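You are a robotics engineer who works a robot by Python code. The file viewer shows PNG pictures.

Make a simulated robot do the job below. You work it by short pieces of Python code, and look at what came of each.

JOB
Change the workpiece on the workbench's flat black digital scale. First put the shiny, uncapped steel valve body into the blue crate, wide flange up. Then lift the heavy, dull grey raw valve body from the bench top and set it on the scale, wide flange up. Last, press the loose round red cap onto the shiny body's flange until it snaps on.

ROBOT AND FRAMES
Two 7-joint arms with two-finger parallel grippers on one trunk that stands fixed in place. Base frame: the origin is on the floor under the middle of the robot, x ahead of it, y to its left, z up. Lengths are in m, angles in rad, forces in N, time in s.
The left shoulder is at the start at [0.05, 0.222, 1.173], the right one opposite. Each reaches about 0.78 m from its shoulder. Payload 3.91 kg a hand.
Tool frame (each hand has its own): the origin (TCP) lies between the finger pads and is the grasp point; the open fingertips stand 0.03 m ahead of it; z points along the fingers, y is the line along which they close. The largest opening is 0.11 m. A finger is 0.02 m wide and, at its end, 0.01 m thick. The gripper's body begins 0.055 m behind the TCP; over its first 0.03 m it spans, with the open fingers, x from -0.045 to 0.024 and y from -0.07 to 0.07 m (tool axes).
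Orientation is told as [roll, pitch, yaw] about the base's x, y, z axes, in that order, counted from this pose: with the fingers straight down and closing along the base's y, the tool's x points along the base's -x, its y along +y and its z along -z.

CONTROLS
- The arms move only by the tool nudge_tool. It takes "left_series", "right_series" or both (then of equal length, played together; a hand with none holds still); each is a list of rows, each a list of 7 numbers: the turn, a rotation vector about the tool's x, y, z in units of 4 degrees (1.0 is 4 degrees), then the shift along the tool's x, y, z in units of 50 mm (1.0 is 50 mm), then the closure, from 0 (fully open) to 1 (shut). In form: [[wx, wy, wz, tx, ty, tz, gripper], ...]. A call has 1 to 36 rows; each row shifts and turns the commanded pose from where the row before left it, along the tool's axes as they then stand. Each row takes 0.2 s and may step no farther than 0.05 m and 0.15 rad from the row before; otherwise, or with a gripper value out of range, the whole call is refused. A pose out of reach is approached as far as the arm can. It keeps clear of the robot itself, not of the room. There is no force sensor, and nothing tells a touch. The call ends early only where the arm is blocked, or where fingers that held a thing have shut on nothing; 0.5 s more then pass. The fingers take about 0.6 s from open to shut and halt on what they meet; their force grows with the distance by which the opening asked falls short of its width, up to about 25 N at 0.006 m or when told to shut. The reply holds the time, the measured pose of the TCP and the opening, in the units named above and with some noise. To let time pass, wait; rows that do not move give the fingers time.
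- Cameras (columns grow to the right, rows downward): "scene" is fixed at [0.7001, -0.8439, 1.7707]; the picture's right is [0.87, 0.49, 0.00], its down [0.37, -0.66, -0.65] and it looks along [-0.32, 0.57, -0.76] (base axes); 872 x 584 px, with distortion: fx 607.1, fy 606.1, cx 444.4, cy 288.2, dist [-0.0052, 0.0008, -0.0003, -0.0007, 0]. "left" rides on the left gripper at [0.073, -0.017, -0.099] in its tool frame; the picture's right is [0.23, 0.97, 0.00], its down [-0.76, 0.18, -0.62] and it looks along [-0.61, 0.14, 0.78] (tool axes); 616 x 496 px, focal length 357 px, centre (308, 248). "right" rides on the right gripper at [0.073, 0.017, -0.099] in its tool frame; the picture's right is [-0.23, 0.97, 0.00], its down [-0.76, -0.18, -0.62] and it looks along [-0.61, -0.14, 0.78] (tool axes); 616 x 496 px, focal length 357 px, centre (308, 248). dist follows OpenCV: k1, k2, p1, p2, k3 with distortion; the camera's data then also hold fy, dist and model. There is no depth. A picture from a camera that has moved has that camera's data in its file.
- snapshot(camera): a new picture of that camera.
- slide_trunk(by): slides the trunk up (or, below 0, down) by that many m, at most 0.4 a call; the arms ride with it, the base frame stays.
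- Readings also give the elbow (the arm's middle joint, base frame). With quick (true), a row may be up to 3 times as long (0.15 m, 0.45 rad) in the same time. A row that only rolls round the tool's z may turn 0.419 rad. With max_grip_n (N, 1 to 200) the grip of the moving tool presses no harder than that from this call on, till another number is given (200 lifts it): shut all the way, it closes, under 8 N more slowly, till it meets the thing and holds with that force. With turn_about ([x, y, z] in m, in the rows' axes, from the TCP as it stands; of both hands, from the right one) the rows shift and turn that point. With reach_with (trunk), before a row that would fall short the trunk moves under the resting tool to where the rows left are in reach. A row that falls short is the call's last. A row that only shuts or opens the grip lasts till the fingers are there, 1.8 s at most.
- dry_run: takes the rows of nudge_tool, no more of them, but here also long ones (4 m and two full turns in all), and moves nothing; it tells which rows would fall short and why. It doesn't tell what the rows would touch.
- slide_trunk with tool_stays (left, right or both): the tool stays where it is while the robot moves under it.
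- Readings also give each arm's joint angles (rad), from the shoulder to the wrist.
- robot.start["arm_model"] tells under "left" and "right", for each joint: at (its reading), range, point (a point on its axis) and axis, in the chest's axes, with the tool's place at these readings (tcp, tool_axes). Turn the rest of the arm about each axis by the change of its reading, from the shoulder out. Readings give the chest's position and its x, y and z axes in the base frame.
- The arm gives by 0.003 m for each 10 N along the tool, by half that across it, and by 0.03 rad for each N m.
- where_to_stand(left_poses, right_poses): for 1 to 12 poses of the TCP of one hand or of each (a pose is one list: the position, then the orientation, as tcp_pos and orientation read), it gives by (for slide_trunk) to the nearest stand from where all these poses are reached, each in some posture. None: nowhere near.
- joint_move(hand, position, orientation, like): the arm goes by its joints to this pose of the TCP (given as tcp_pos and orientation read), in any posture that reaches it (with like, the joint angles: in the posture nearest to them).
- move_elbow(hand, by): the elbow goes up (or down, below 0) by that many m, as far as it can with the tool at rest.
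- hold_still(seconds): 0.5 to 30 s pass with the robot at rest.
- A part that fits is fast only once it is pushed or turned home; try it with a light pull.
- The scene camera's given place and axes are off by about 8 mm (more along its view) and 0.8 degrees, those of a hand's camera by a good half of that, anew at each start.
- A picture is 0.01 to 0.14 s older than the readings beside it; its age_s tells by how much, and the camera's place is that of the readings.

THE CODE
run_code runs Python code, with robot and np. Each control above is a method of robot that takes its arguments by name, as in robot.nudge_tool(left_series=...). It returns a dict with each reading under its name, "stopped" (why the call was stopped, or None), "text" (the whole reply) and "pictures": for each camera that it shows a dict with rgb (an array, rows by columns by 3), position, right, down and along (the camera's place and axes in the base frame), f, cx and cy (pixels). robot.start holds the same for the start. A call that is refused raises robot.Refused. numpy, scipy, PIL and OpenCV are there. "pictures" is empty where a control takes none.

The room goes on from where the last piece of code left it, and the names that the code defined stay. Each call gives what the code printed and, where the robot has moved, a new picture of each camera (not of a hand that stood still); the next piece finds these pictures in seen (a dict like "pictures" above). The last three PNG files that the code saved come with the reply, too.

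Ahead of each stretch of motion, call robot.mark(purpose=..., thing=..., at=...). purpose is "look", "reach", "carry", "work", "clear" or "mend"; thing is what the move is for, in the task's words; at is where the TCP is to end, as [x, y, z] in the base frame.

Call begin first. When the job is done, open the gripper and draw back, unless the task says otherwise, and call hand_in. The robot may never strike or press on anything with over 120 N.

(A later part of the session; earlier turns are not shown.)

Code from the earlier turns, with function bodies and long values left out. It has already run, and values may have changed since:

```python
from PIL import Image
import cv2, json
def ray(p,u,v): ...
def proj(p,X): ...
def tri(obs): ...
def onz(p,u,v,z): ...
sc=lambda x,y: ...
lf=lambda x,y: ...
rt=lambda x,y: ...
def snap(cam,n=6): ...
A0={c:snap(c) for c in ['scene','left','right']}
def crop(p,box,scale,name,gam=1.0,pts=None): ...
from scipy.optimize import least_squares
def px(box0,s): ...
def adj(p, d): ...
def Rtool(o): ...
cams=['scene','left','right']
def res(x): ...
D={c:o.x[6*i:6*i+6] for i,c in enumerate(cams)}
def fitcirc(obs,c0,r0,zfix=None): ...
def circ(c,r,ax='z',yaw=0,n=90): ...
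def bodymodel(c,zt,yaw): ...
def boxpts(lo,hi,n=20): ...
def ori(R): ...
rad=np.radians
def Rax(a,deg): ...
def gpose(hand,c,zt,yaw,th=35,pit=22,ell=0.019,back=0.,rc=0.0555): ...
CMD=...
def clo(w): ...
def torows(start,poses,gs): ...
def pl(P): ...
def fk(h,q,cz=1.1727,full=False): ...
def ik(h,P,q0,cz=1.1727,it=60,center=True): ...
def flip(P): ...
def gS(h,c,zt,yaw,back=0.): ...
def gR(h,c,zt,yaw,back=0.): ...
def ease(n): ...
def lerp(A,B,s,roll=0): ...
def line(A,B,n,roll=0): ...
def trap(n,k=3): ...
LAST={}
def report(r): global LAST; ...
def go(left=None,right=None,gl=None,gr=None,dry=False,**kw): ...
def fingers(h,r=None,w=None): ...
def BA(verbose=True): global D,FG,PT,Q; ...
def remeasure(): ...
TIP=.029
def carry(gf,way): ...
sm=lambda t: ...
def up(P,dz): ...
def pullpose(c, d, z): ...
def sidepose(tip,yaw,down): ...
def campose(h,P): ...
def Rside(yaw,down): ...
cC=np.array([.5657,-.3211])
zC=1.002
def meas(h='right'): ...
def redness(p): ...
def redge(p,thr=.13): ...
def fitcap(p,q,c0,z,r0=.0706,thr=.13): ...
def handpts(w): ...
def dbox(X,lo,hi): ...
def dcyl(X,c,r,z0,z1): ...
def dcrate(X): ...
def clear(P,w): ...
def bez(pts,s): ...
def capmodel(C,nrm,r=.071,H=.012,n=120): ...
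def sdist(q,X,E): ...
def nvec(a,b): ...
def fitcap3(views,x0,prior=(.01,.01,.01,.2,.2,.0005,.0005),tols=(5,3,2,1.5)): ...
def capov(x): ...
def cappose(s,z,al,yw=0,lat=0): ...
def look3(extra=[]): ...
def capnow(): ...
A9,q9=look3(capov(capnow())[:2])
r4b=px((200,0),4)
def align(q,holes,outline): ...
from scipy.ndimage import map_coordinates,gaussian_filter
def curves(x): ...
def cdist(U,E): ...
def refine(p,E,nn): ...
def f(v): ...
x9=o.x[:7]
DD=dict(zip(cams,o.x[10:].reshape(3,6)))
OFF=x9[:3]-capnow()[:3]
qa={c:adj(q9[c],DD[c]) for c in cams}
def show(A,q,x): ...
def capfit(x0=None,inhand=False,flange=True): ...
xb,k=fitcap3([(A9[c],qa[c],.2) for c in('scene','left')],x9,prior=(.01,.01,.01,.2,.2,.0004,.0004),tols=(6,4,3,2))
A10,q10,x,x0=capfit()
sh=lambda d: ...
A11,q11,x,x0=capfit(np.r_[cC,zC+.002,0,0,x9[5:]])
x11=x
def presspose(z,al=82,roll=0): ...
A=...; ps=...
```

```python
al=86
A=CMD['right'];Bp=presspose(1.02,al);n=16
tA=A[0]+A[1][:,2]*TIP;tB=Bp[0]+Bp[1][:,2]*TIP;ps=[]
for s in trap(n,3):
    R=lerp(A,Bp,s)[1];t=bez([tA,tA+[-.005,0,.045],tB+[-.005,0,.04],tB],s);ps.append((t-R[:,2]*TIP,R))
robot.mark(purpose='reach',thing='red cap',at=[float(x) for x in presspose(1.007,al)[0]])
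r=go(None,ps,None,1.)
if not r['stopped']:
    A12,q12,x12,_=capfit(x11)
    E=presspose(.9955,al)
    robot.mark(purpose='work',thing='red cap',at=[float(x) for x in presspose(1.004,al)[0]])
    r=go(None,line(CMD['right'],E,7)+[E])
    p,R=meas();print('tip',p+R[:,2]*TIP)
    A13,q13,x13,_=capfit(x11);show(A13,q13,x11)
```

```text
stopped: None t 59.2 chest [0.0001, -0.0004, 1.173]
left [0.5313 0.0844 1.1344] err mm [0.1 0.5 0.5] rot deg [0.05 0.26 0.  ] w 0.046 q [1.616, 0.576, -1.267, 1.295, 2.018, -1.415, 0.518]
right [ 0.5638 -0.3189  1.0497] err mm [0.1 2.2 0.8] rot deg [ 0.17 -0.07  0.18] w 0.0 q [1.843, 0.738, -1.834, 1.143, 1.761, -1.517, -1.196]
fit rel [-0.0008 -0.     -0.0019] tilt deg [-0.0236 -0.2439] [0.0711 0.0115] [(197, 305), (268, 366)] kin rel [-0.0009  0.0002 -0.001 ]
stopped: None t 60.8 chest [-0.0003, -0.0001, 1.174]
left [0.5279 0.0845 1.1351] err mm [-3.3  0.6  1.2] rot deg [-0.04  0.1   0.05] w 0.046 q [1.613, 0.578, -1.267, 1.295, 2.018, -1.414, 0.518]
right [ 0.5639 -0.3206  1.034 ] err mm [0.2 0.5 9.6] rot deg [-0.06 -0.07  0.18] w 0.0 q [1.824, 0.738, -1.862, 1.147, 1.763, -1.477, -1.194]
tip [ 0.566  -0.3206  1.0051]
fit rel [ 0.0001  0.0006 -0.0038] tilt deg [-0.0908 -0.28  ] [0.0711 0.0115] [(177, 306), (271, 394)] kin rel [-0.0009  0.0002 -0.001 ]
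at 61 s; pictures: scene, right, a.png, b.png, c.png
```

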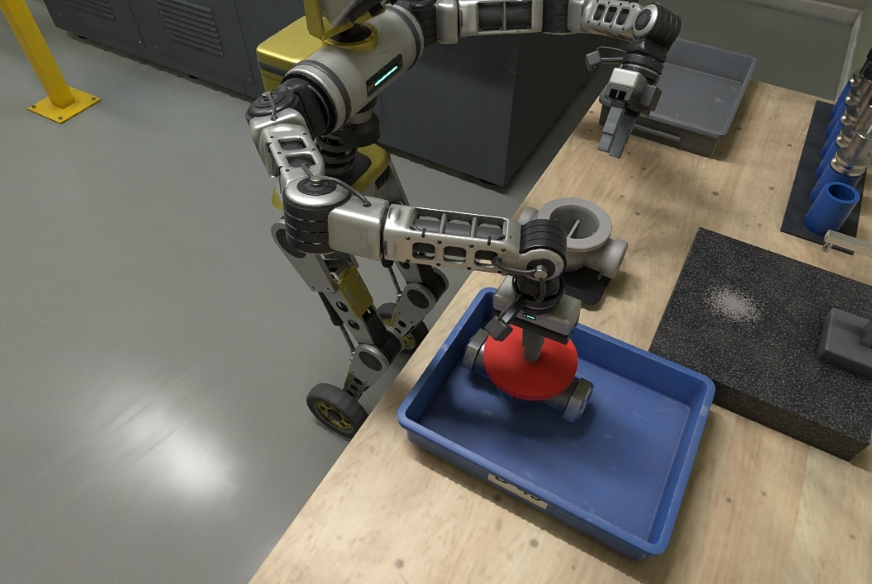

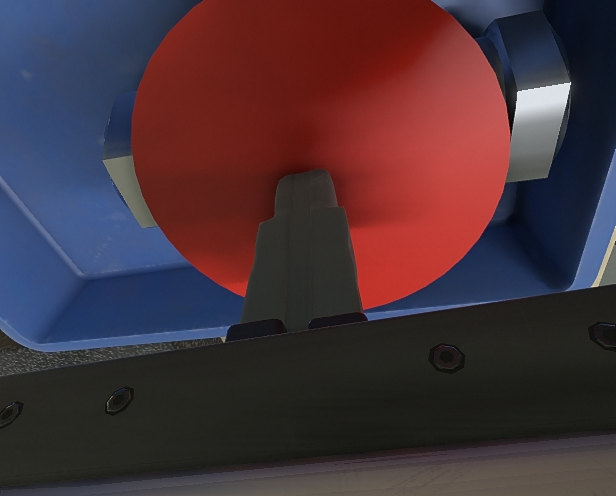

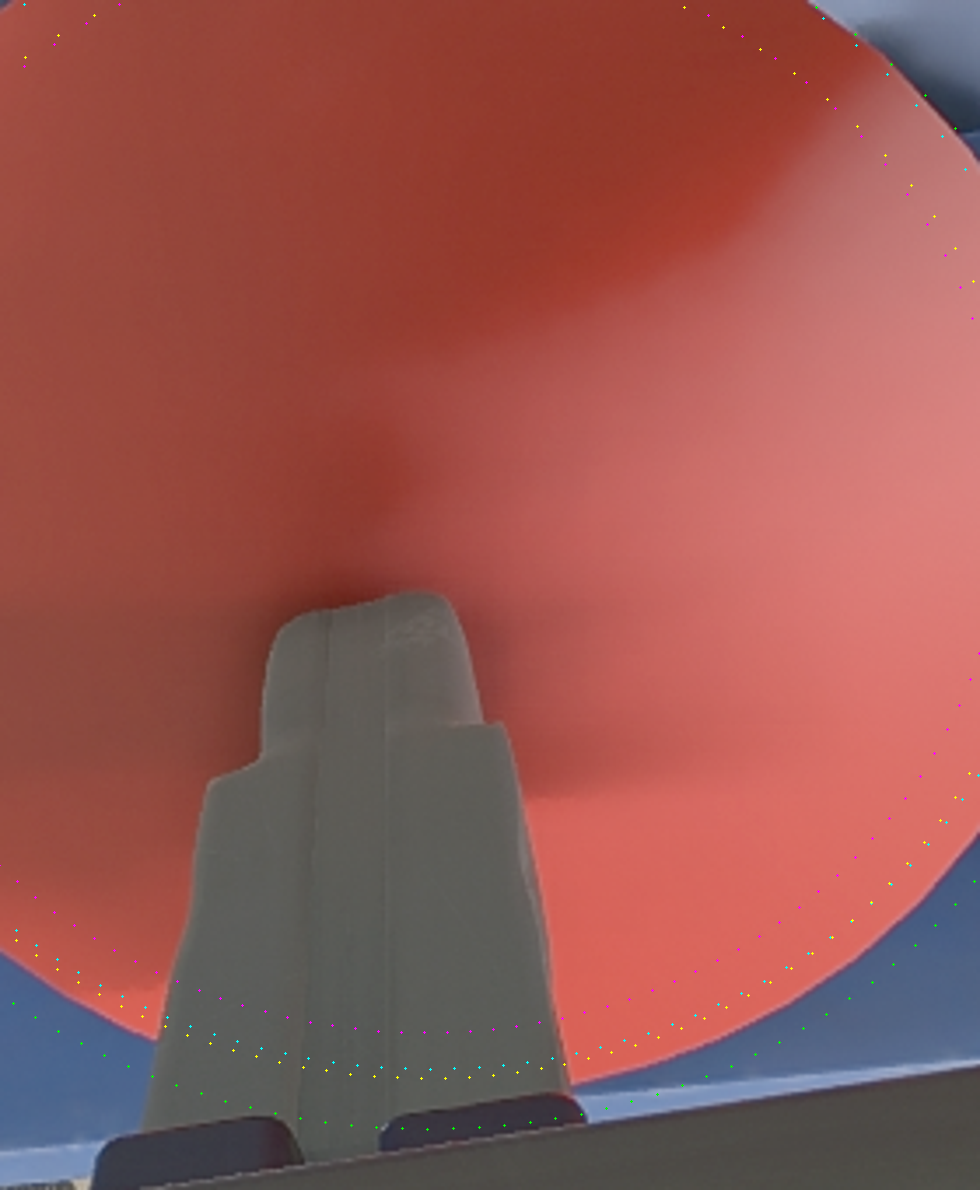

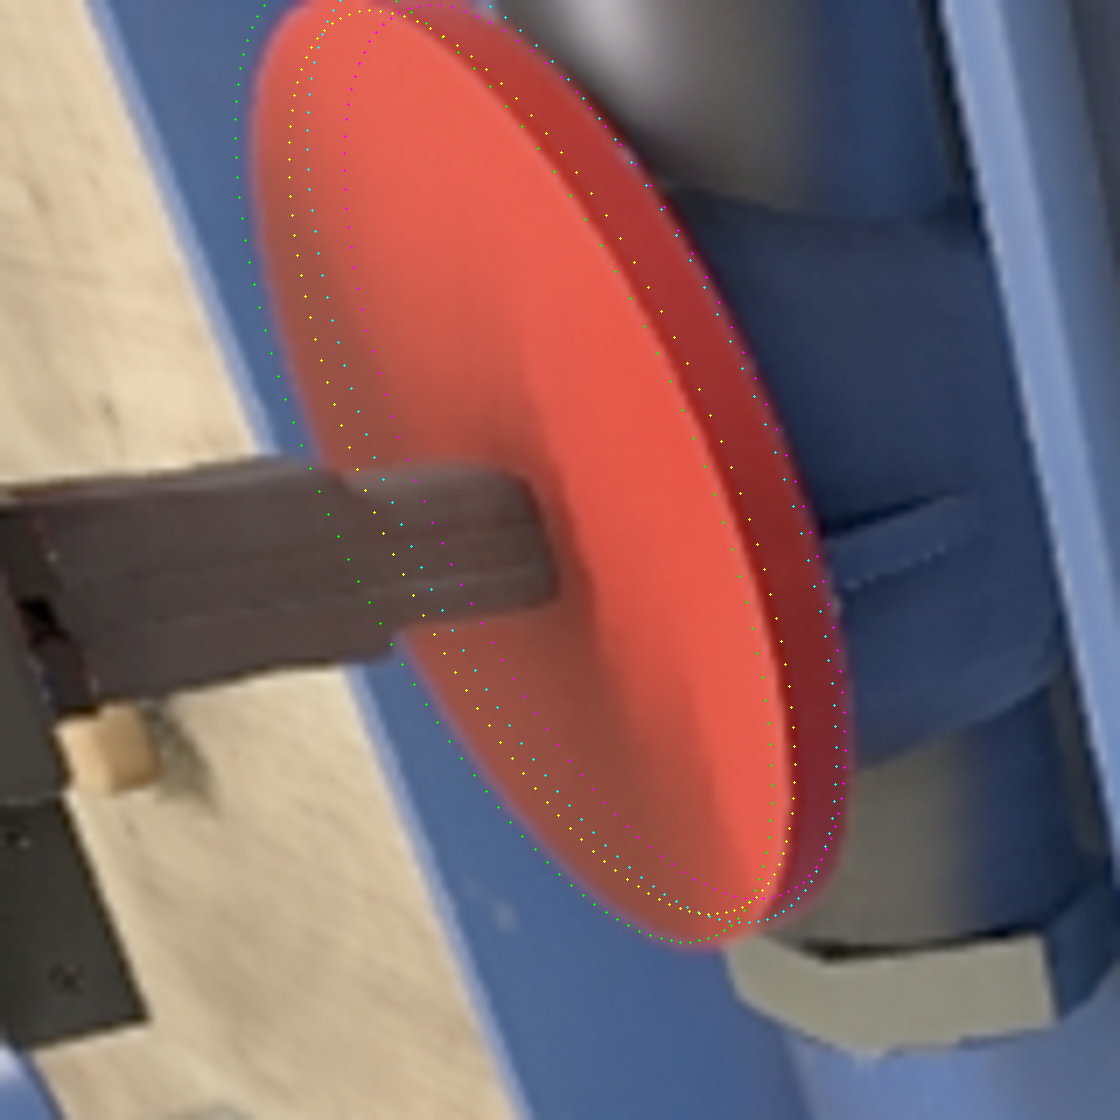

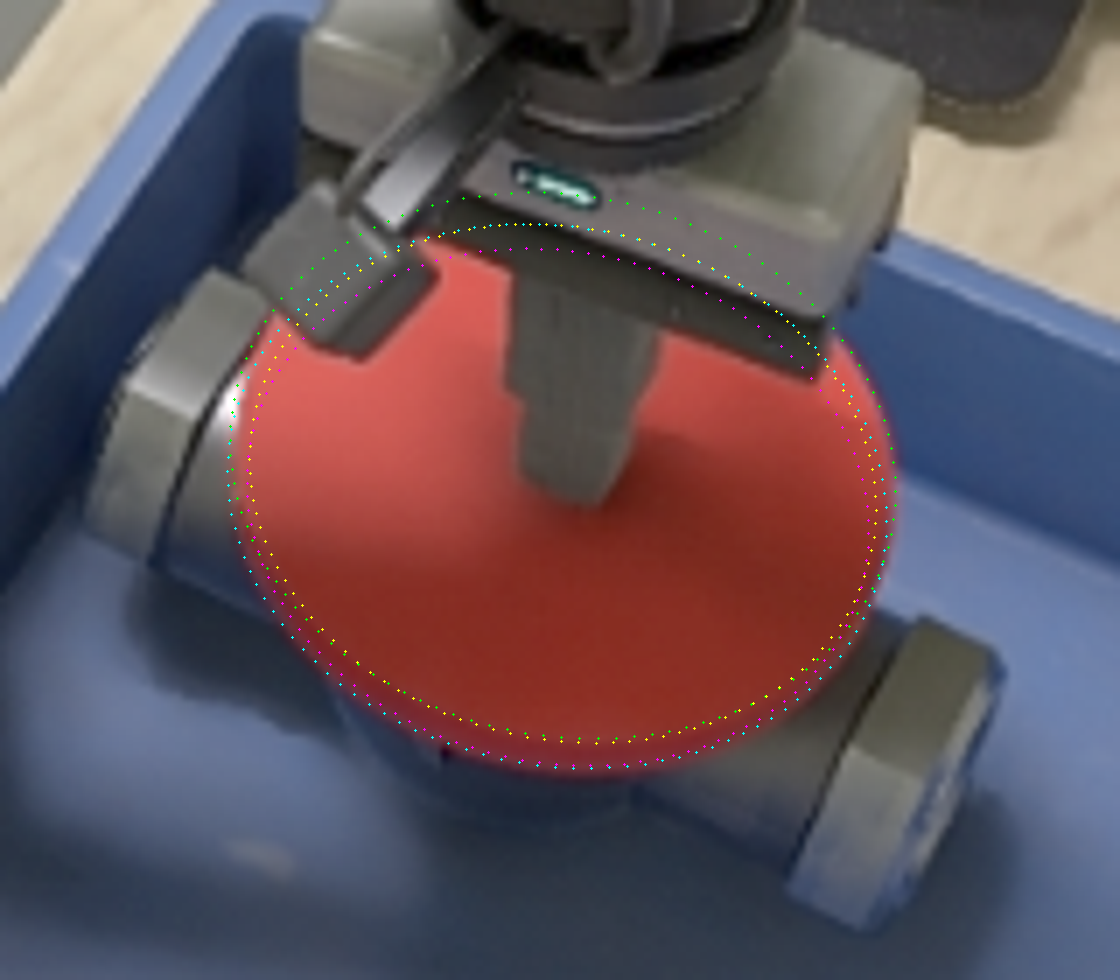

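```python
def reg(pa,pb,box):
    a=cv2.cvtColor(pa['rgb'],cv2.COLOR_RGB2GRAY).astype(np.float32);b=cv2.cvtColor(pb['rgb'],cv2.COLOR_RGB2GRAY).astype(np.float32)
    x0,y0,x1,y1=box;W=np.array([[1,0,x0],[0,1,y0]],np.float32)
    cc,W=cv2.findTransformECC(a[y0:y1,x0:x1].copy(),b,W,cv2.MOTION_TRANSLATION,(3,100,1e-6),None,1)
    return W[:,2]-[x0,y0]
def edgefit(A,x0,scene_rng=(200,380)):
    sh_=(reg(A9['left'],A['left'],(152,128,196,156))+reg(A9['left'],A['left'],(150,2,186,22)))/2
    ql=dict(qa['left']);ql['cx']+=sh_[0];ql['cy']+=sh_[1];qq={'left':ql,'scene':qa['scene']}
    x=np.array(x0[:5])
    def ring(x,top,degs):
        nn=nvec(*x[3:5]);a=np.cross([0,1.,0],nn);a/=np.linalg.norm(a);b=np.cross(nn,a);t=rad(degs)
        return x[:3]+nn*x9[6]/2*top+x9[5]*(np.outer(np.cos(t),a)+np.outer(np.sin(t),b))
    sets=[('left',1,np.arange(10,160,6)),('left',1,np.r_[np.arange(205,250,5),np.arange(310,355,5)]),('left',-1,np.arange(20,150,6)),('scene',-1,np.arange(230,330,5)),('scene',1,np.arange(10,45,5))]
    for it in range(4):
        ob=[]
        for c,top,dg in sets:
            E=proj(qq[c],ring(x,top,dg));U=proj(qq[c],ring(x,top,np.arange(360)))
            ob.append((c,top,refine(A[c],E,cdist(U,E)[1])))
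        x=least_squares(lambda x:np.concatenate([cdist(proj(qq[c],ring(x,top,np.arange(360))),E)[0]/.3 for c,top,E in ob]),x,x_scale=.001,loss='soft_l1').x
    print('shift',sh_,'rel mm',np.round((x[:3]-[*cC,zC])*1e3,2),'top above flange',round((x[2]+x9[6]/2-zC)*1e3,2),'tilt',np.round(np.degrees(x[3:5]),2));return x
for A_,x_ in((A11,x11),(A12,x12),(A13,x13)):edgefit(A_,x_)
nn=nvec(*x9[3:5]);E=np.array([r4b(*a) for a in[(385,240),(418,360),(445,470),(470,580),(483,650)]])
ringi=lambda t:capmodel(x9[:3]-nn*t,nn,x9[5]-.002,x9[6],360)[0]
E=refine(A9['right'],E,cdist(proj(qa['right'],ringi(.003)),E)[1])
print('top thickness',least_squares(lambda t:cdist(proj(qa['right'],ringi(t[0])),E)[0],[.003],x_scale=.001).x)
crop(A9['right'],(270,20,350,180),8,'a.png',0.5,[(proj(qa['right'],ringi(t)),c) for t,c in((.002,(0,255,0)),(.004,(255,255,0)))]+[(E,(255,255,255))])
```

```text
shift [ 0.0712 -0.3492] rel mm [ 0.11 -0.41 -0.95] top above flange 4.82 tilt [-0.26  0.49]
shift [ 0.0775 -0.385 ] rel mm [-0.17 -0.24 -1.09] top above flange 4.68 tilt [-0.07  0.29]
shift [1.     1.3542] rel mm [-0.36  0.08 -2.61] top above flange 3.16 tilt [ 0.14 -0.  ]
top thickness [0.0033]
at 61 s; pictures: a.png
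```

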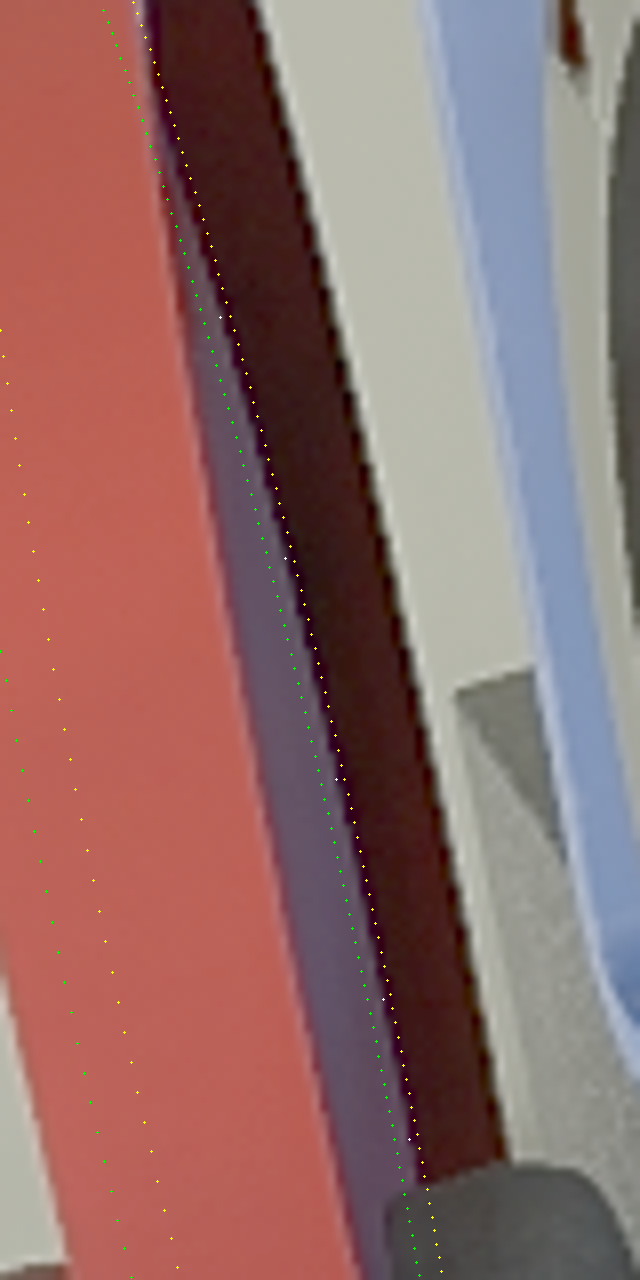

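```python
E=presspose(.9895,al)
robot.mark(purpose='work',thing='red cap',at=[float(x) for x in presspose(1.004,al)[0]])
r=go(None,line(CMD['right'],E,3))
p,R=meas();print('tip',p+R[:,2]*TIP)
A14={c:snap(c,3) for c in cams};x14=edgefit(A14,x13)
```

```text
stopped: None t 61.6 chest [-0.0026, 0.0009, 1.1743]
left [0.5279 0.0841 1.136 ] err mm [-3.3  0.2  2.1] rot deg [-0.04  0.1   0.05] w 0.046 q [1.613, 0.578, -1.267, 1.295, 2.018, -1.414, 0.518]
right [ 0.5638 -0.3205  1.0338] err mm [ 0.1  0.6 15.4] rot deg [-0.23 -0.53  0.07] w 0.0 q [1.822, 0.74, -1.859, 1.148, 1.758, -1.471, -1.192]
tip [ 0.5661 -0.3206  1.0049]
shift [1.2758 0.1802] rel mm [ 0.9   0.14 -2.56] top above flange 3.21 tilt [0.03 0.03]
at 62 s; pictures: scene
```

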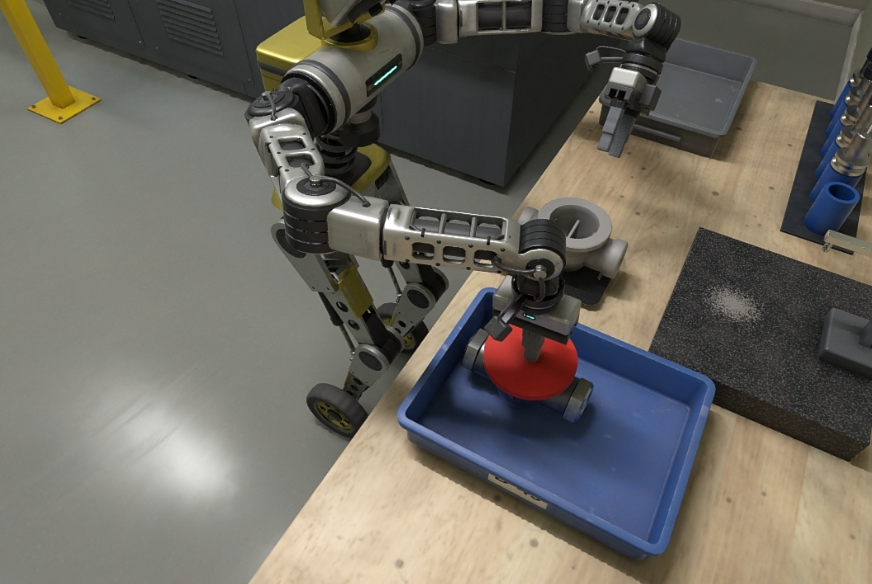

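```python
A=CMD['right'];n=10
ps=[(bez([A[0],A[0]+[0,0,.08],A[0]+[-.02,0,.13],A[0]+[-.11,-.02,.15]],s),A[1]) for s in ease(n)]
robot.mark(purpose='clear',thing='red cap',at=[float(x) for x in ps[-1][0]])
r=go(None,ps,None,[1,1,1,.8,.6,.4,.2,0,0,0])
A15={c:snap(c,4) for c in cams};x15=edgefit(A15,x14);edgefit(A15,x11)
d=np.abs(A15['scene']['rgb'].astype(int)-A0['scene']['rgb']).sum(2)
Image.fromarray(np.clip(d*2,0,255).astype(np.uint8)).save('a.png')
crop(A15['scene'],(440,180,660,440),5,'b.png',0.8)
crop(A15['left'],(40,0,540,220),3,'c.png',0.8)
```

```text
stopped: None t 64.1 chest [-0.0, 0.0001, 1.1734]
left [0.5313 0.0824 1.1355] err mm [ 0.1 -1.5  1.6] rot deg [ 0.1   0.25 -0.05] w 0.046 q [1.614, 0.576, -1.267, 1.295, 2.018, -1.415, 0.518]
right [ 0.454  -0.341   1.1682] err mm [ 0.3  0.1 -0.2] rot deg [-0.06 -0.3   0.07] w 0.1101 q [2.178, 1.016, -1.806, 1.548, 1.841, -1.798, -1.044]
shift [ 0.2634 -0.7965] rel mm [ 1.04 -0.39 -2.05] top above flange 3.72 tilt [-0.24  0.52]
shift [ 0.2634 -0.7965] rel mm [ 1.03 -0.38 -2.05] top above flange 3.73 tilt [-0.24  0.52]
at 64 s; pictures: scene, right, a.png, b.png, c.png
```

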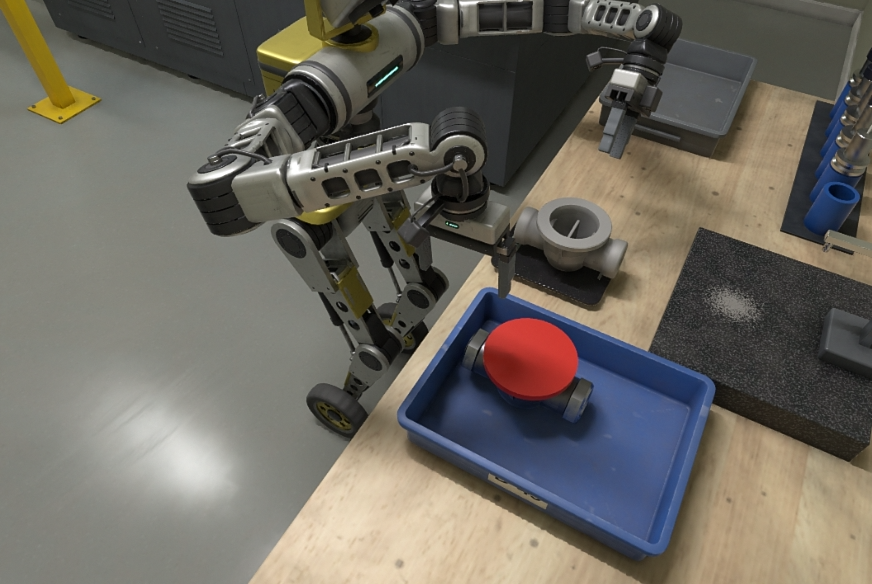

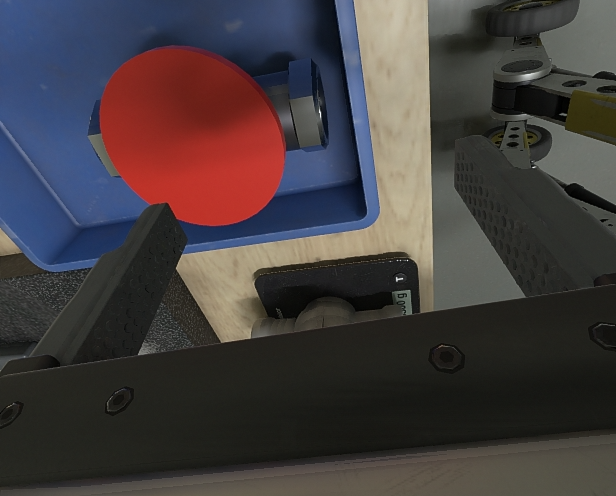

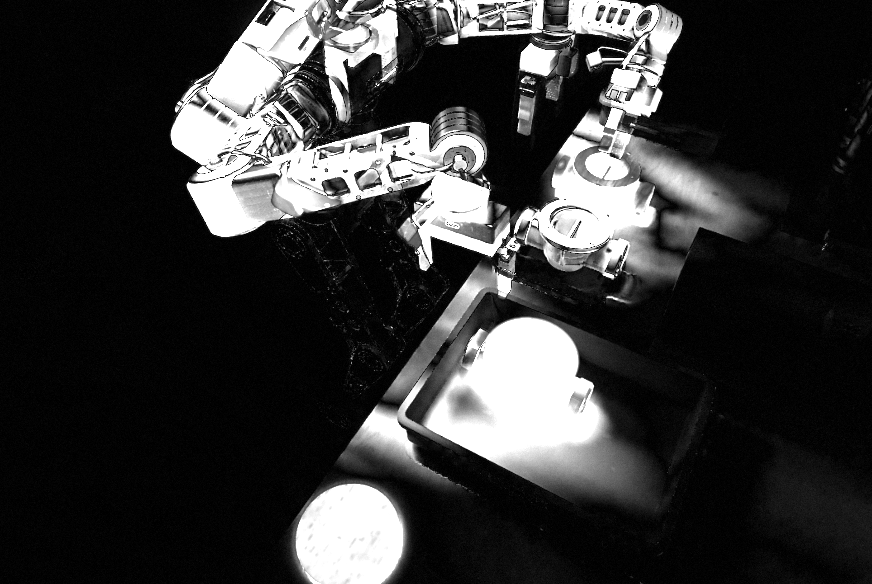

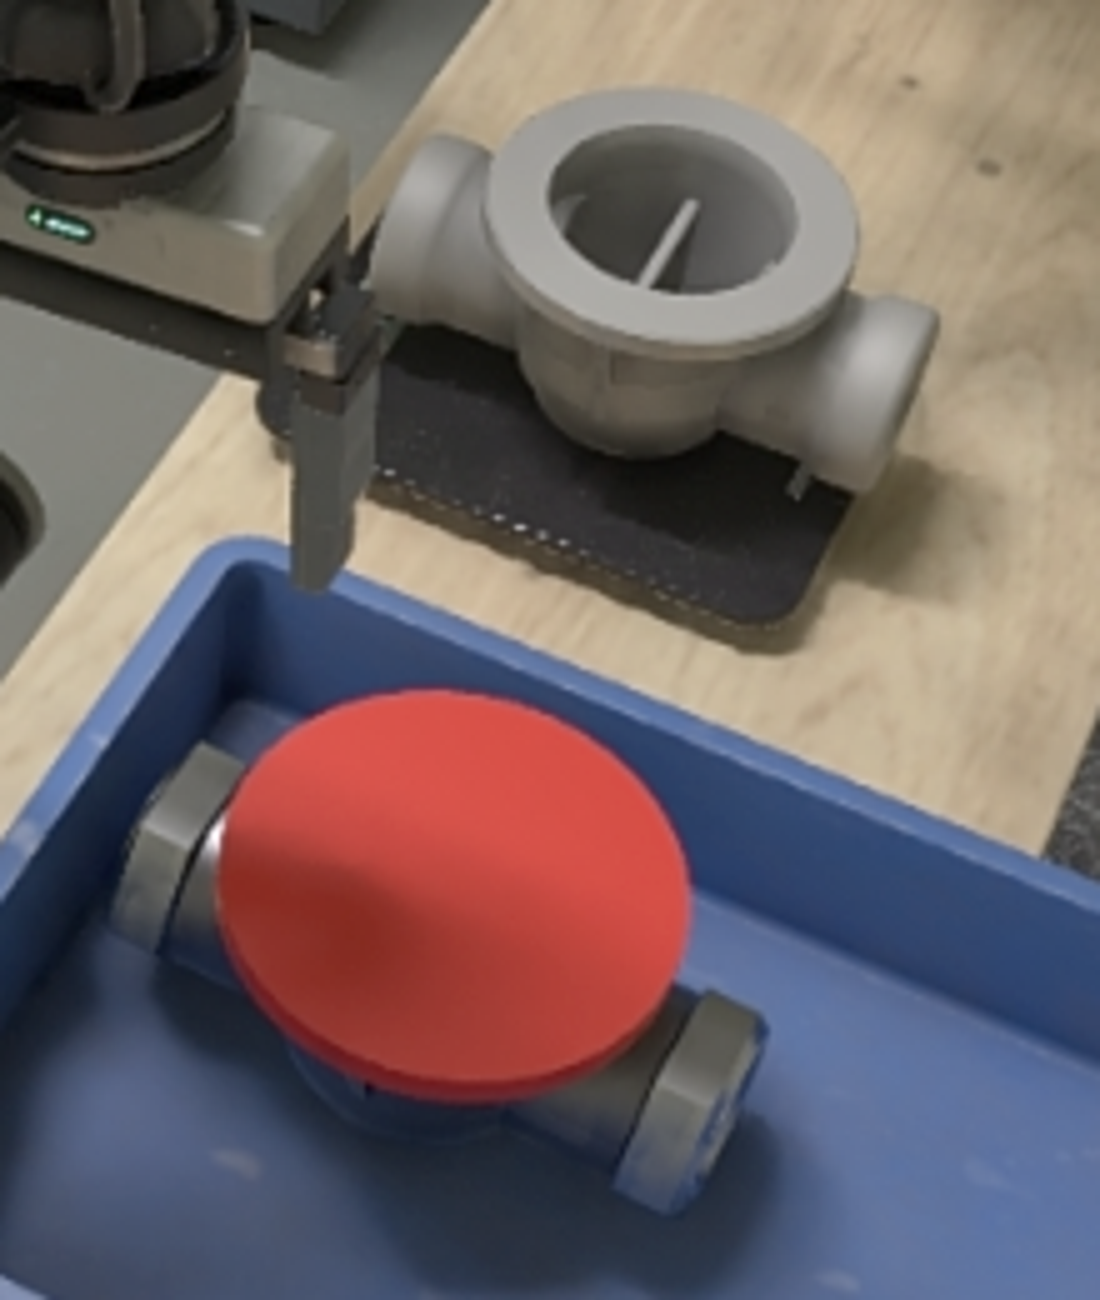

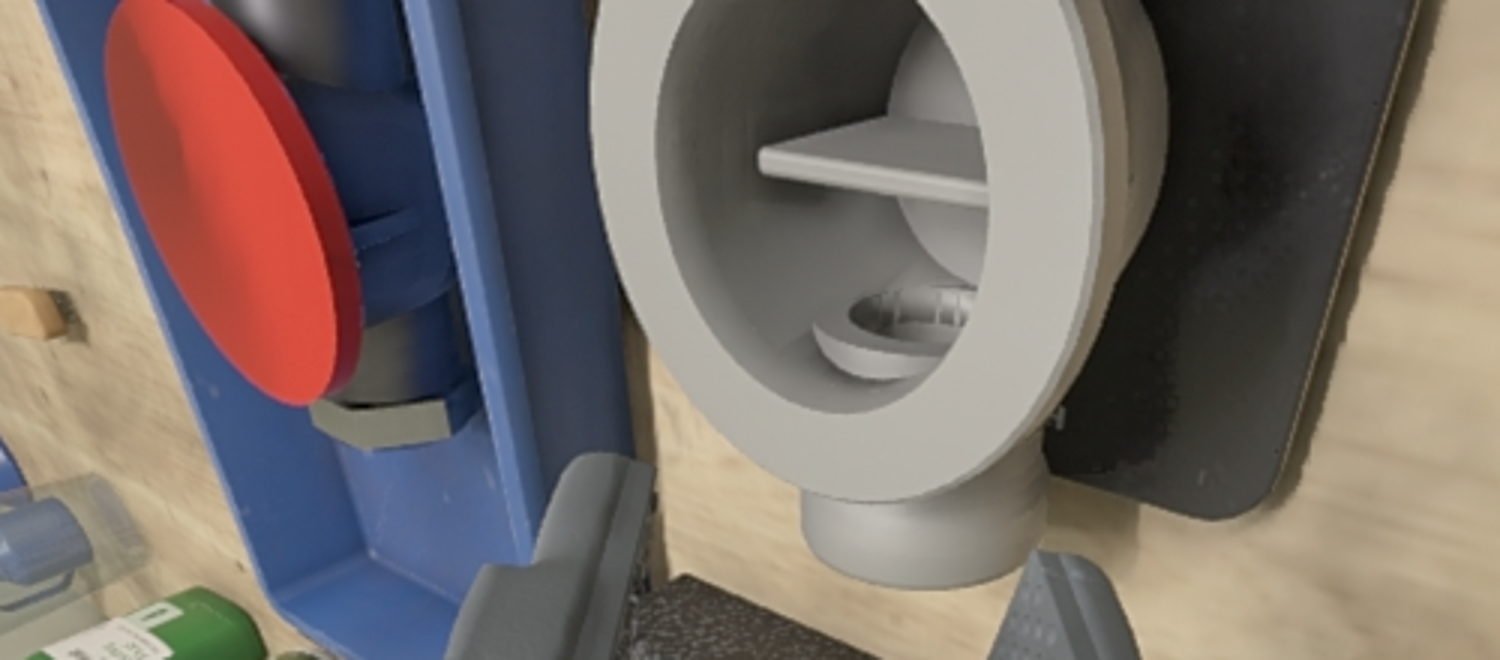

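```python
def ring2(x,top,degs):
    t=rad(np.array(degs,float));return np.array([*cC,zC-.0025])+[0,0,x9[6]/2*top]+x9[5]*np.c_[np.cos(t),np.sin(t),0*t]
def prof(p,q,top,degs,sh=(0,0),ch='g'):
    a=p['rgb'].astype(float);im=a@[.299,.587,.114] if ch=='y' else a[...,0]
    E=proj(q,ring2(0,top,degs))+sh;dz=(proj(q,ring2(0,top,degs)+[0,0,.001])+sh-E)
    ts=np.linspace(-5,7,121)
    return ts,np.mean([map_coordinates(im,(e[None]+ts[:,None]*d)[:,::-1].T,order=3) for e,d in zip(E,dz)],0)
def cen(ts,v):
    g=np.abs(np.gradient(v));g=np.maximum(0,g-g.max()*.4);return round(float((g*ts).sum()/g.sum()),2)
for nm,A_ in(('laid',A11),('hover',A12),('30N',A13),('50N',A14),('after',A15)):
    s1=reg(A11['left'],A_['left'],(152,128,196,156));s2_=reg(A11['left'],A_['left'],(165,62,186,88));s0=reg(A9['left'],A11['left'],(152,128,196,156))
    ss=reg(A11['scene'],A_['scene'],(568,385,598,424))
    print(nm,'hex',s1,'rib',s2_,'scene hex',ss)
    print('   left near-top',cen(*prof(A_['left'],qa['left'],1,range(60,120,3),s1+s0,'y')),'far-top',cen(*prof(A_['left'],qa['left'],1,list(range(215,245,3))+list(range(305,330,3)),s1+s0,'r')),'near-bottom',cen(*prof(A_['left'],qa['left'],-1,range(60,120,3),s1+s0,'r')),
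      '| scene near-bottom',cen(*prof(A_['scene'],qa['scene'],-1,range(255,315,3),ss,'r')),'far-top',cen(*prof(A_['scene'],qa['scene'],1,range(75,135,3),ss,'r')))
ims=[np.array(Image.fromarray(A_['left']['rgb']).crop((130,50,200,160)).resize((560,880),Image.BICUBIC)) for A_ in(A12,A14,A15)]
Image.fromarray((255*(np.hstack(ims)/255.)**.7).astype(np.uint8)).save('a.png')
```

```text
laid hex [0. 0.] rib [0. 0.] scene hex [0. 0.]
   left near-top 1.2 far-top 2.08 near-bottom 0.86 | scene near-bottom 1.23 far-top 1.86
hover hex [ 0.0019 -0.0842] rib [-0.1988 -0.0793] scene hex [-0.8547  2.1799]
   left near-top 1.24 far-top 2.08 near-bottom 0.89 | scene near-bottom 6.16 far-top 1.19
30N hex [0.8671 0.6091] rib [0.5953 1.1871] scene hex [-0.7427  1.9139]
   left near-top 0.05 far-top 0.51 near-bottom -0.23 | scene near-bottom 5.2 far-top 4.24
50N hex [1.4034 0.7838] rib [0.6127 1.6732] scene hex [-0.7228  1.9211]
   left near-top -0.08 far-top 0.15 near-bottom -0.34 | scene near-bottom 5.22 far-top 3.24
after hex [0.3608 0.0834] rib [0.114  0.1646] scene hex [-0.0146  0.1101]
   left near-top 0.16 far-top 0.96 near-bottom -0.28 | scene near-bottom 0.31 far-top 0.86
at 64 s; pictures: a.png
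```

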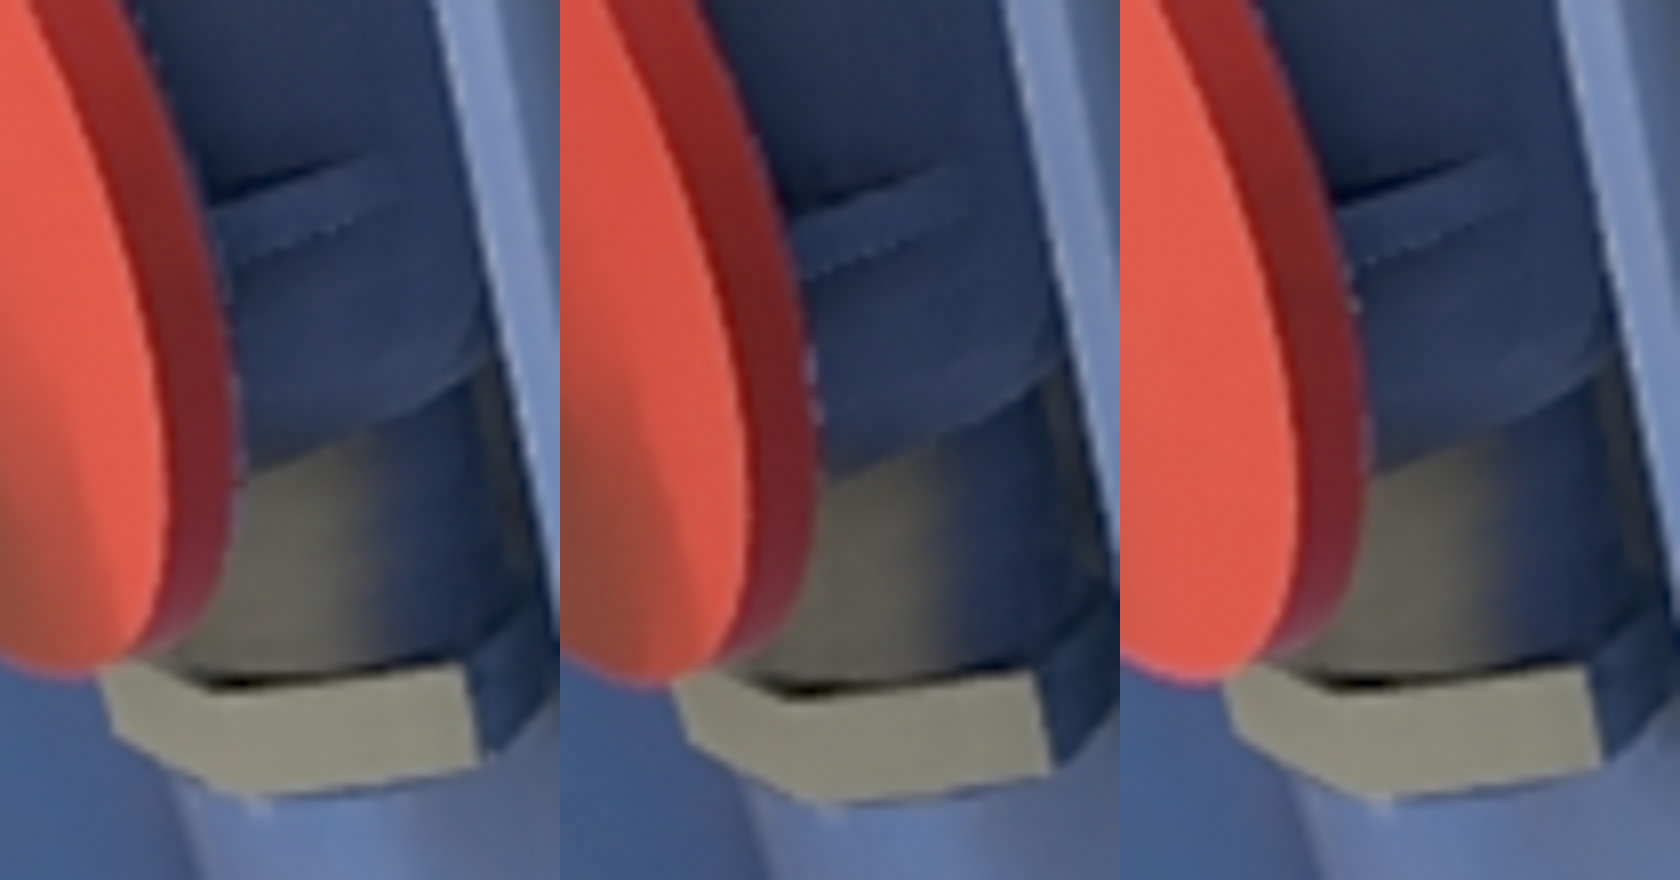

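Request:
hand_in()

```text
Handed in.
```

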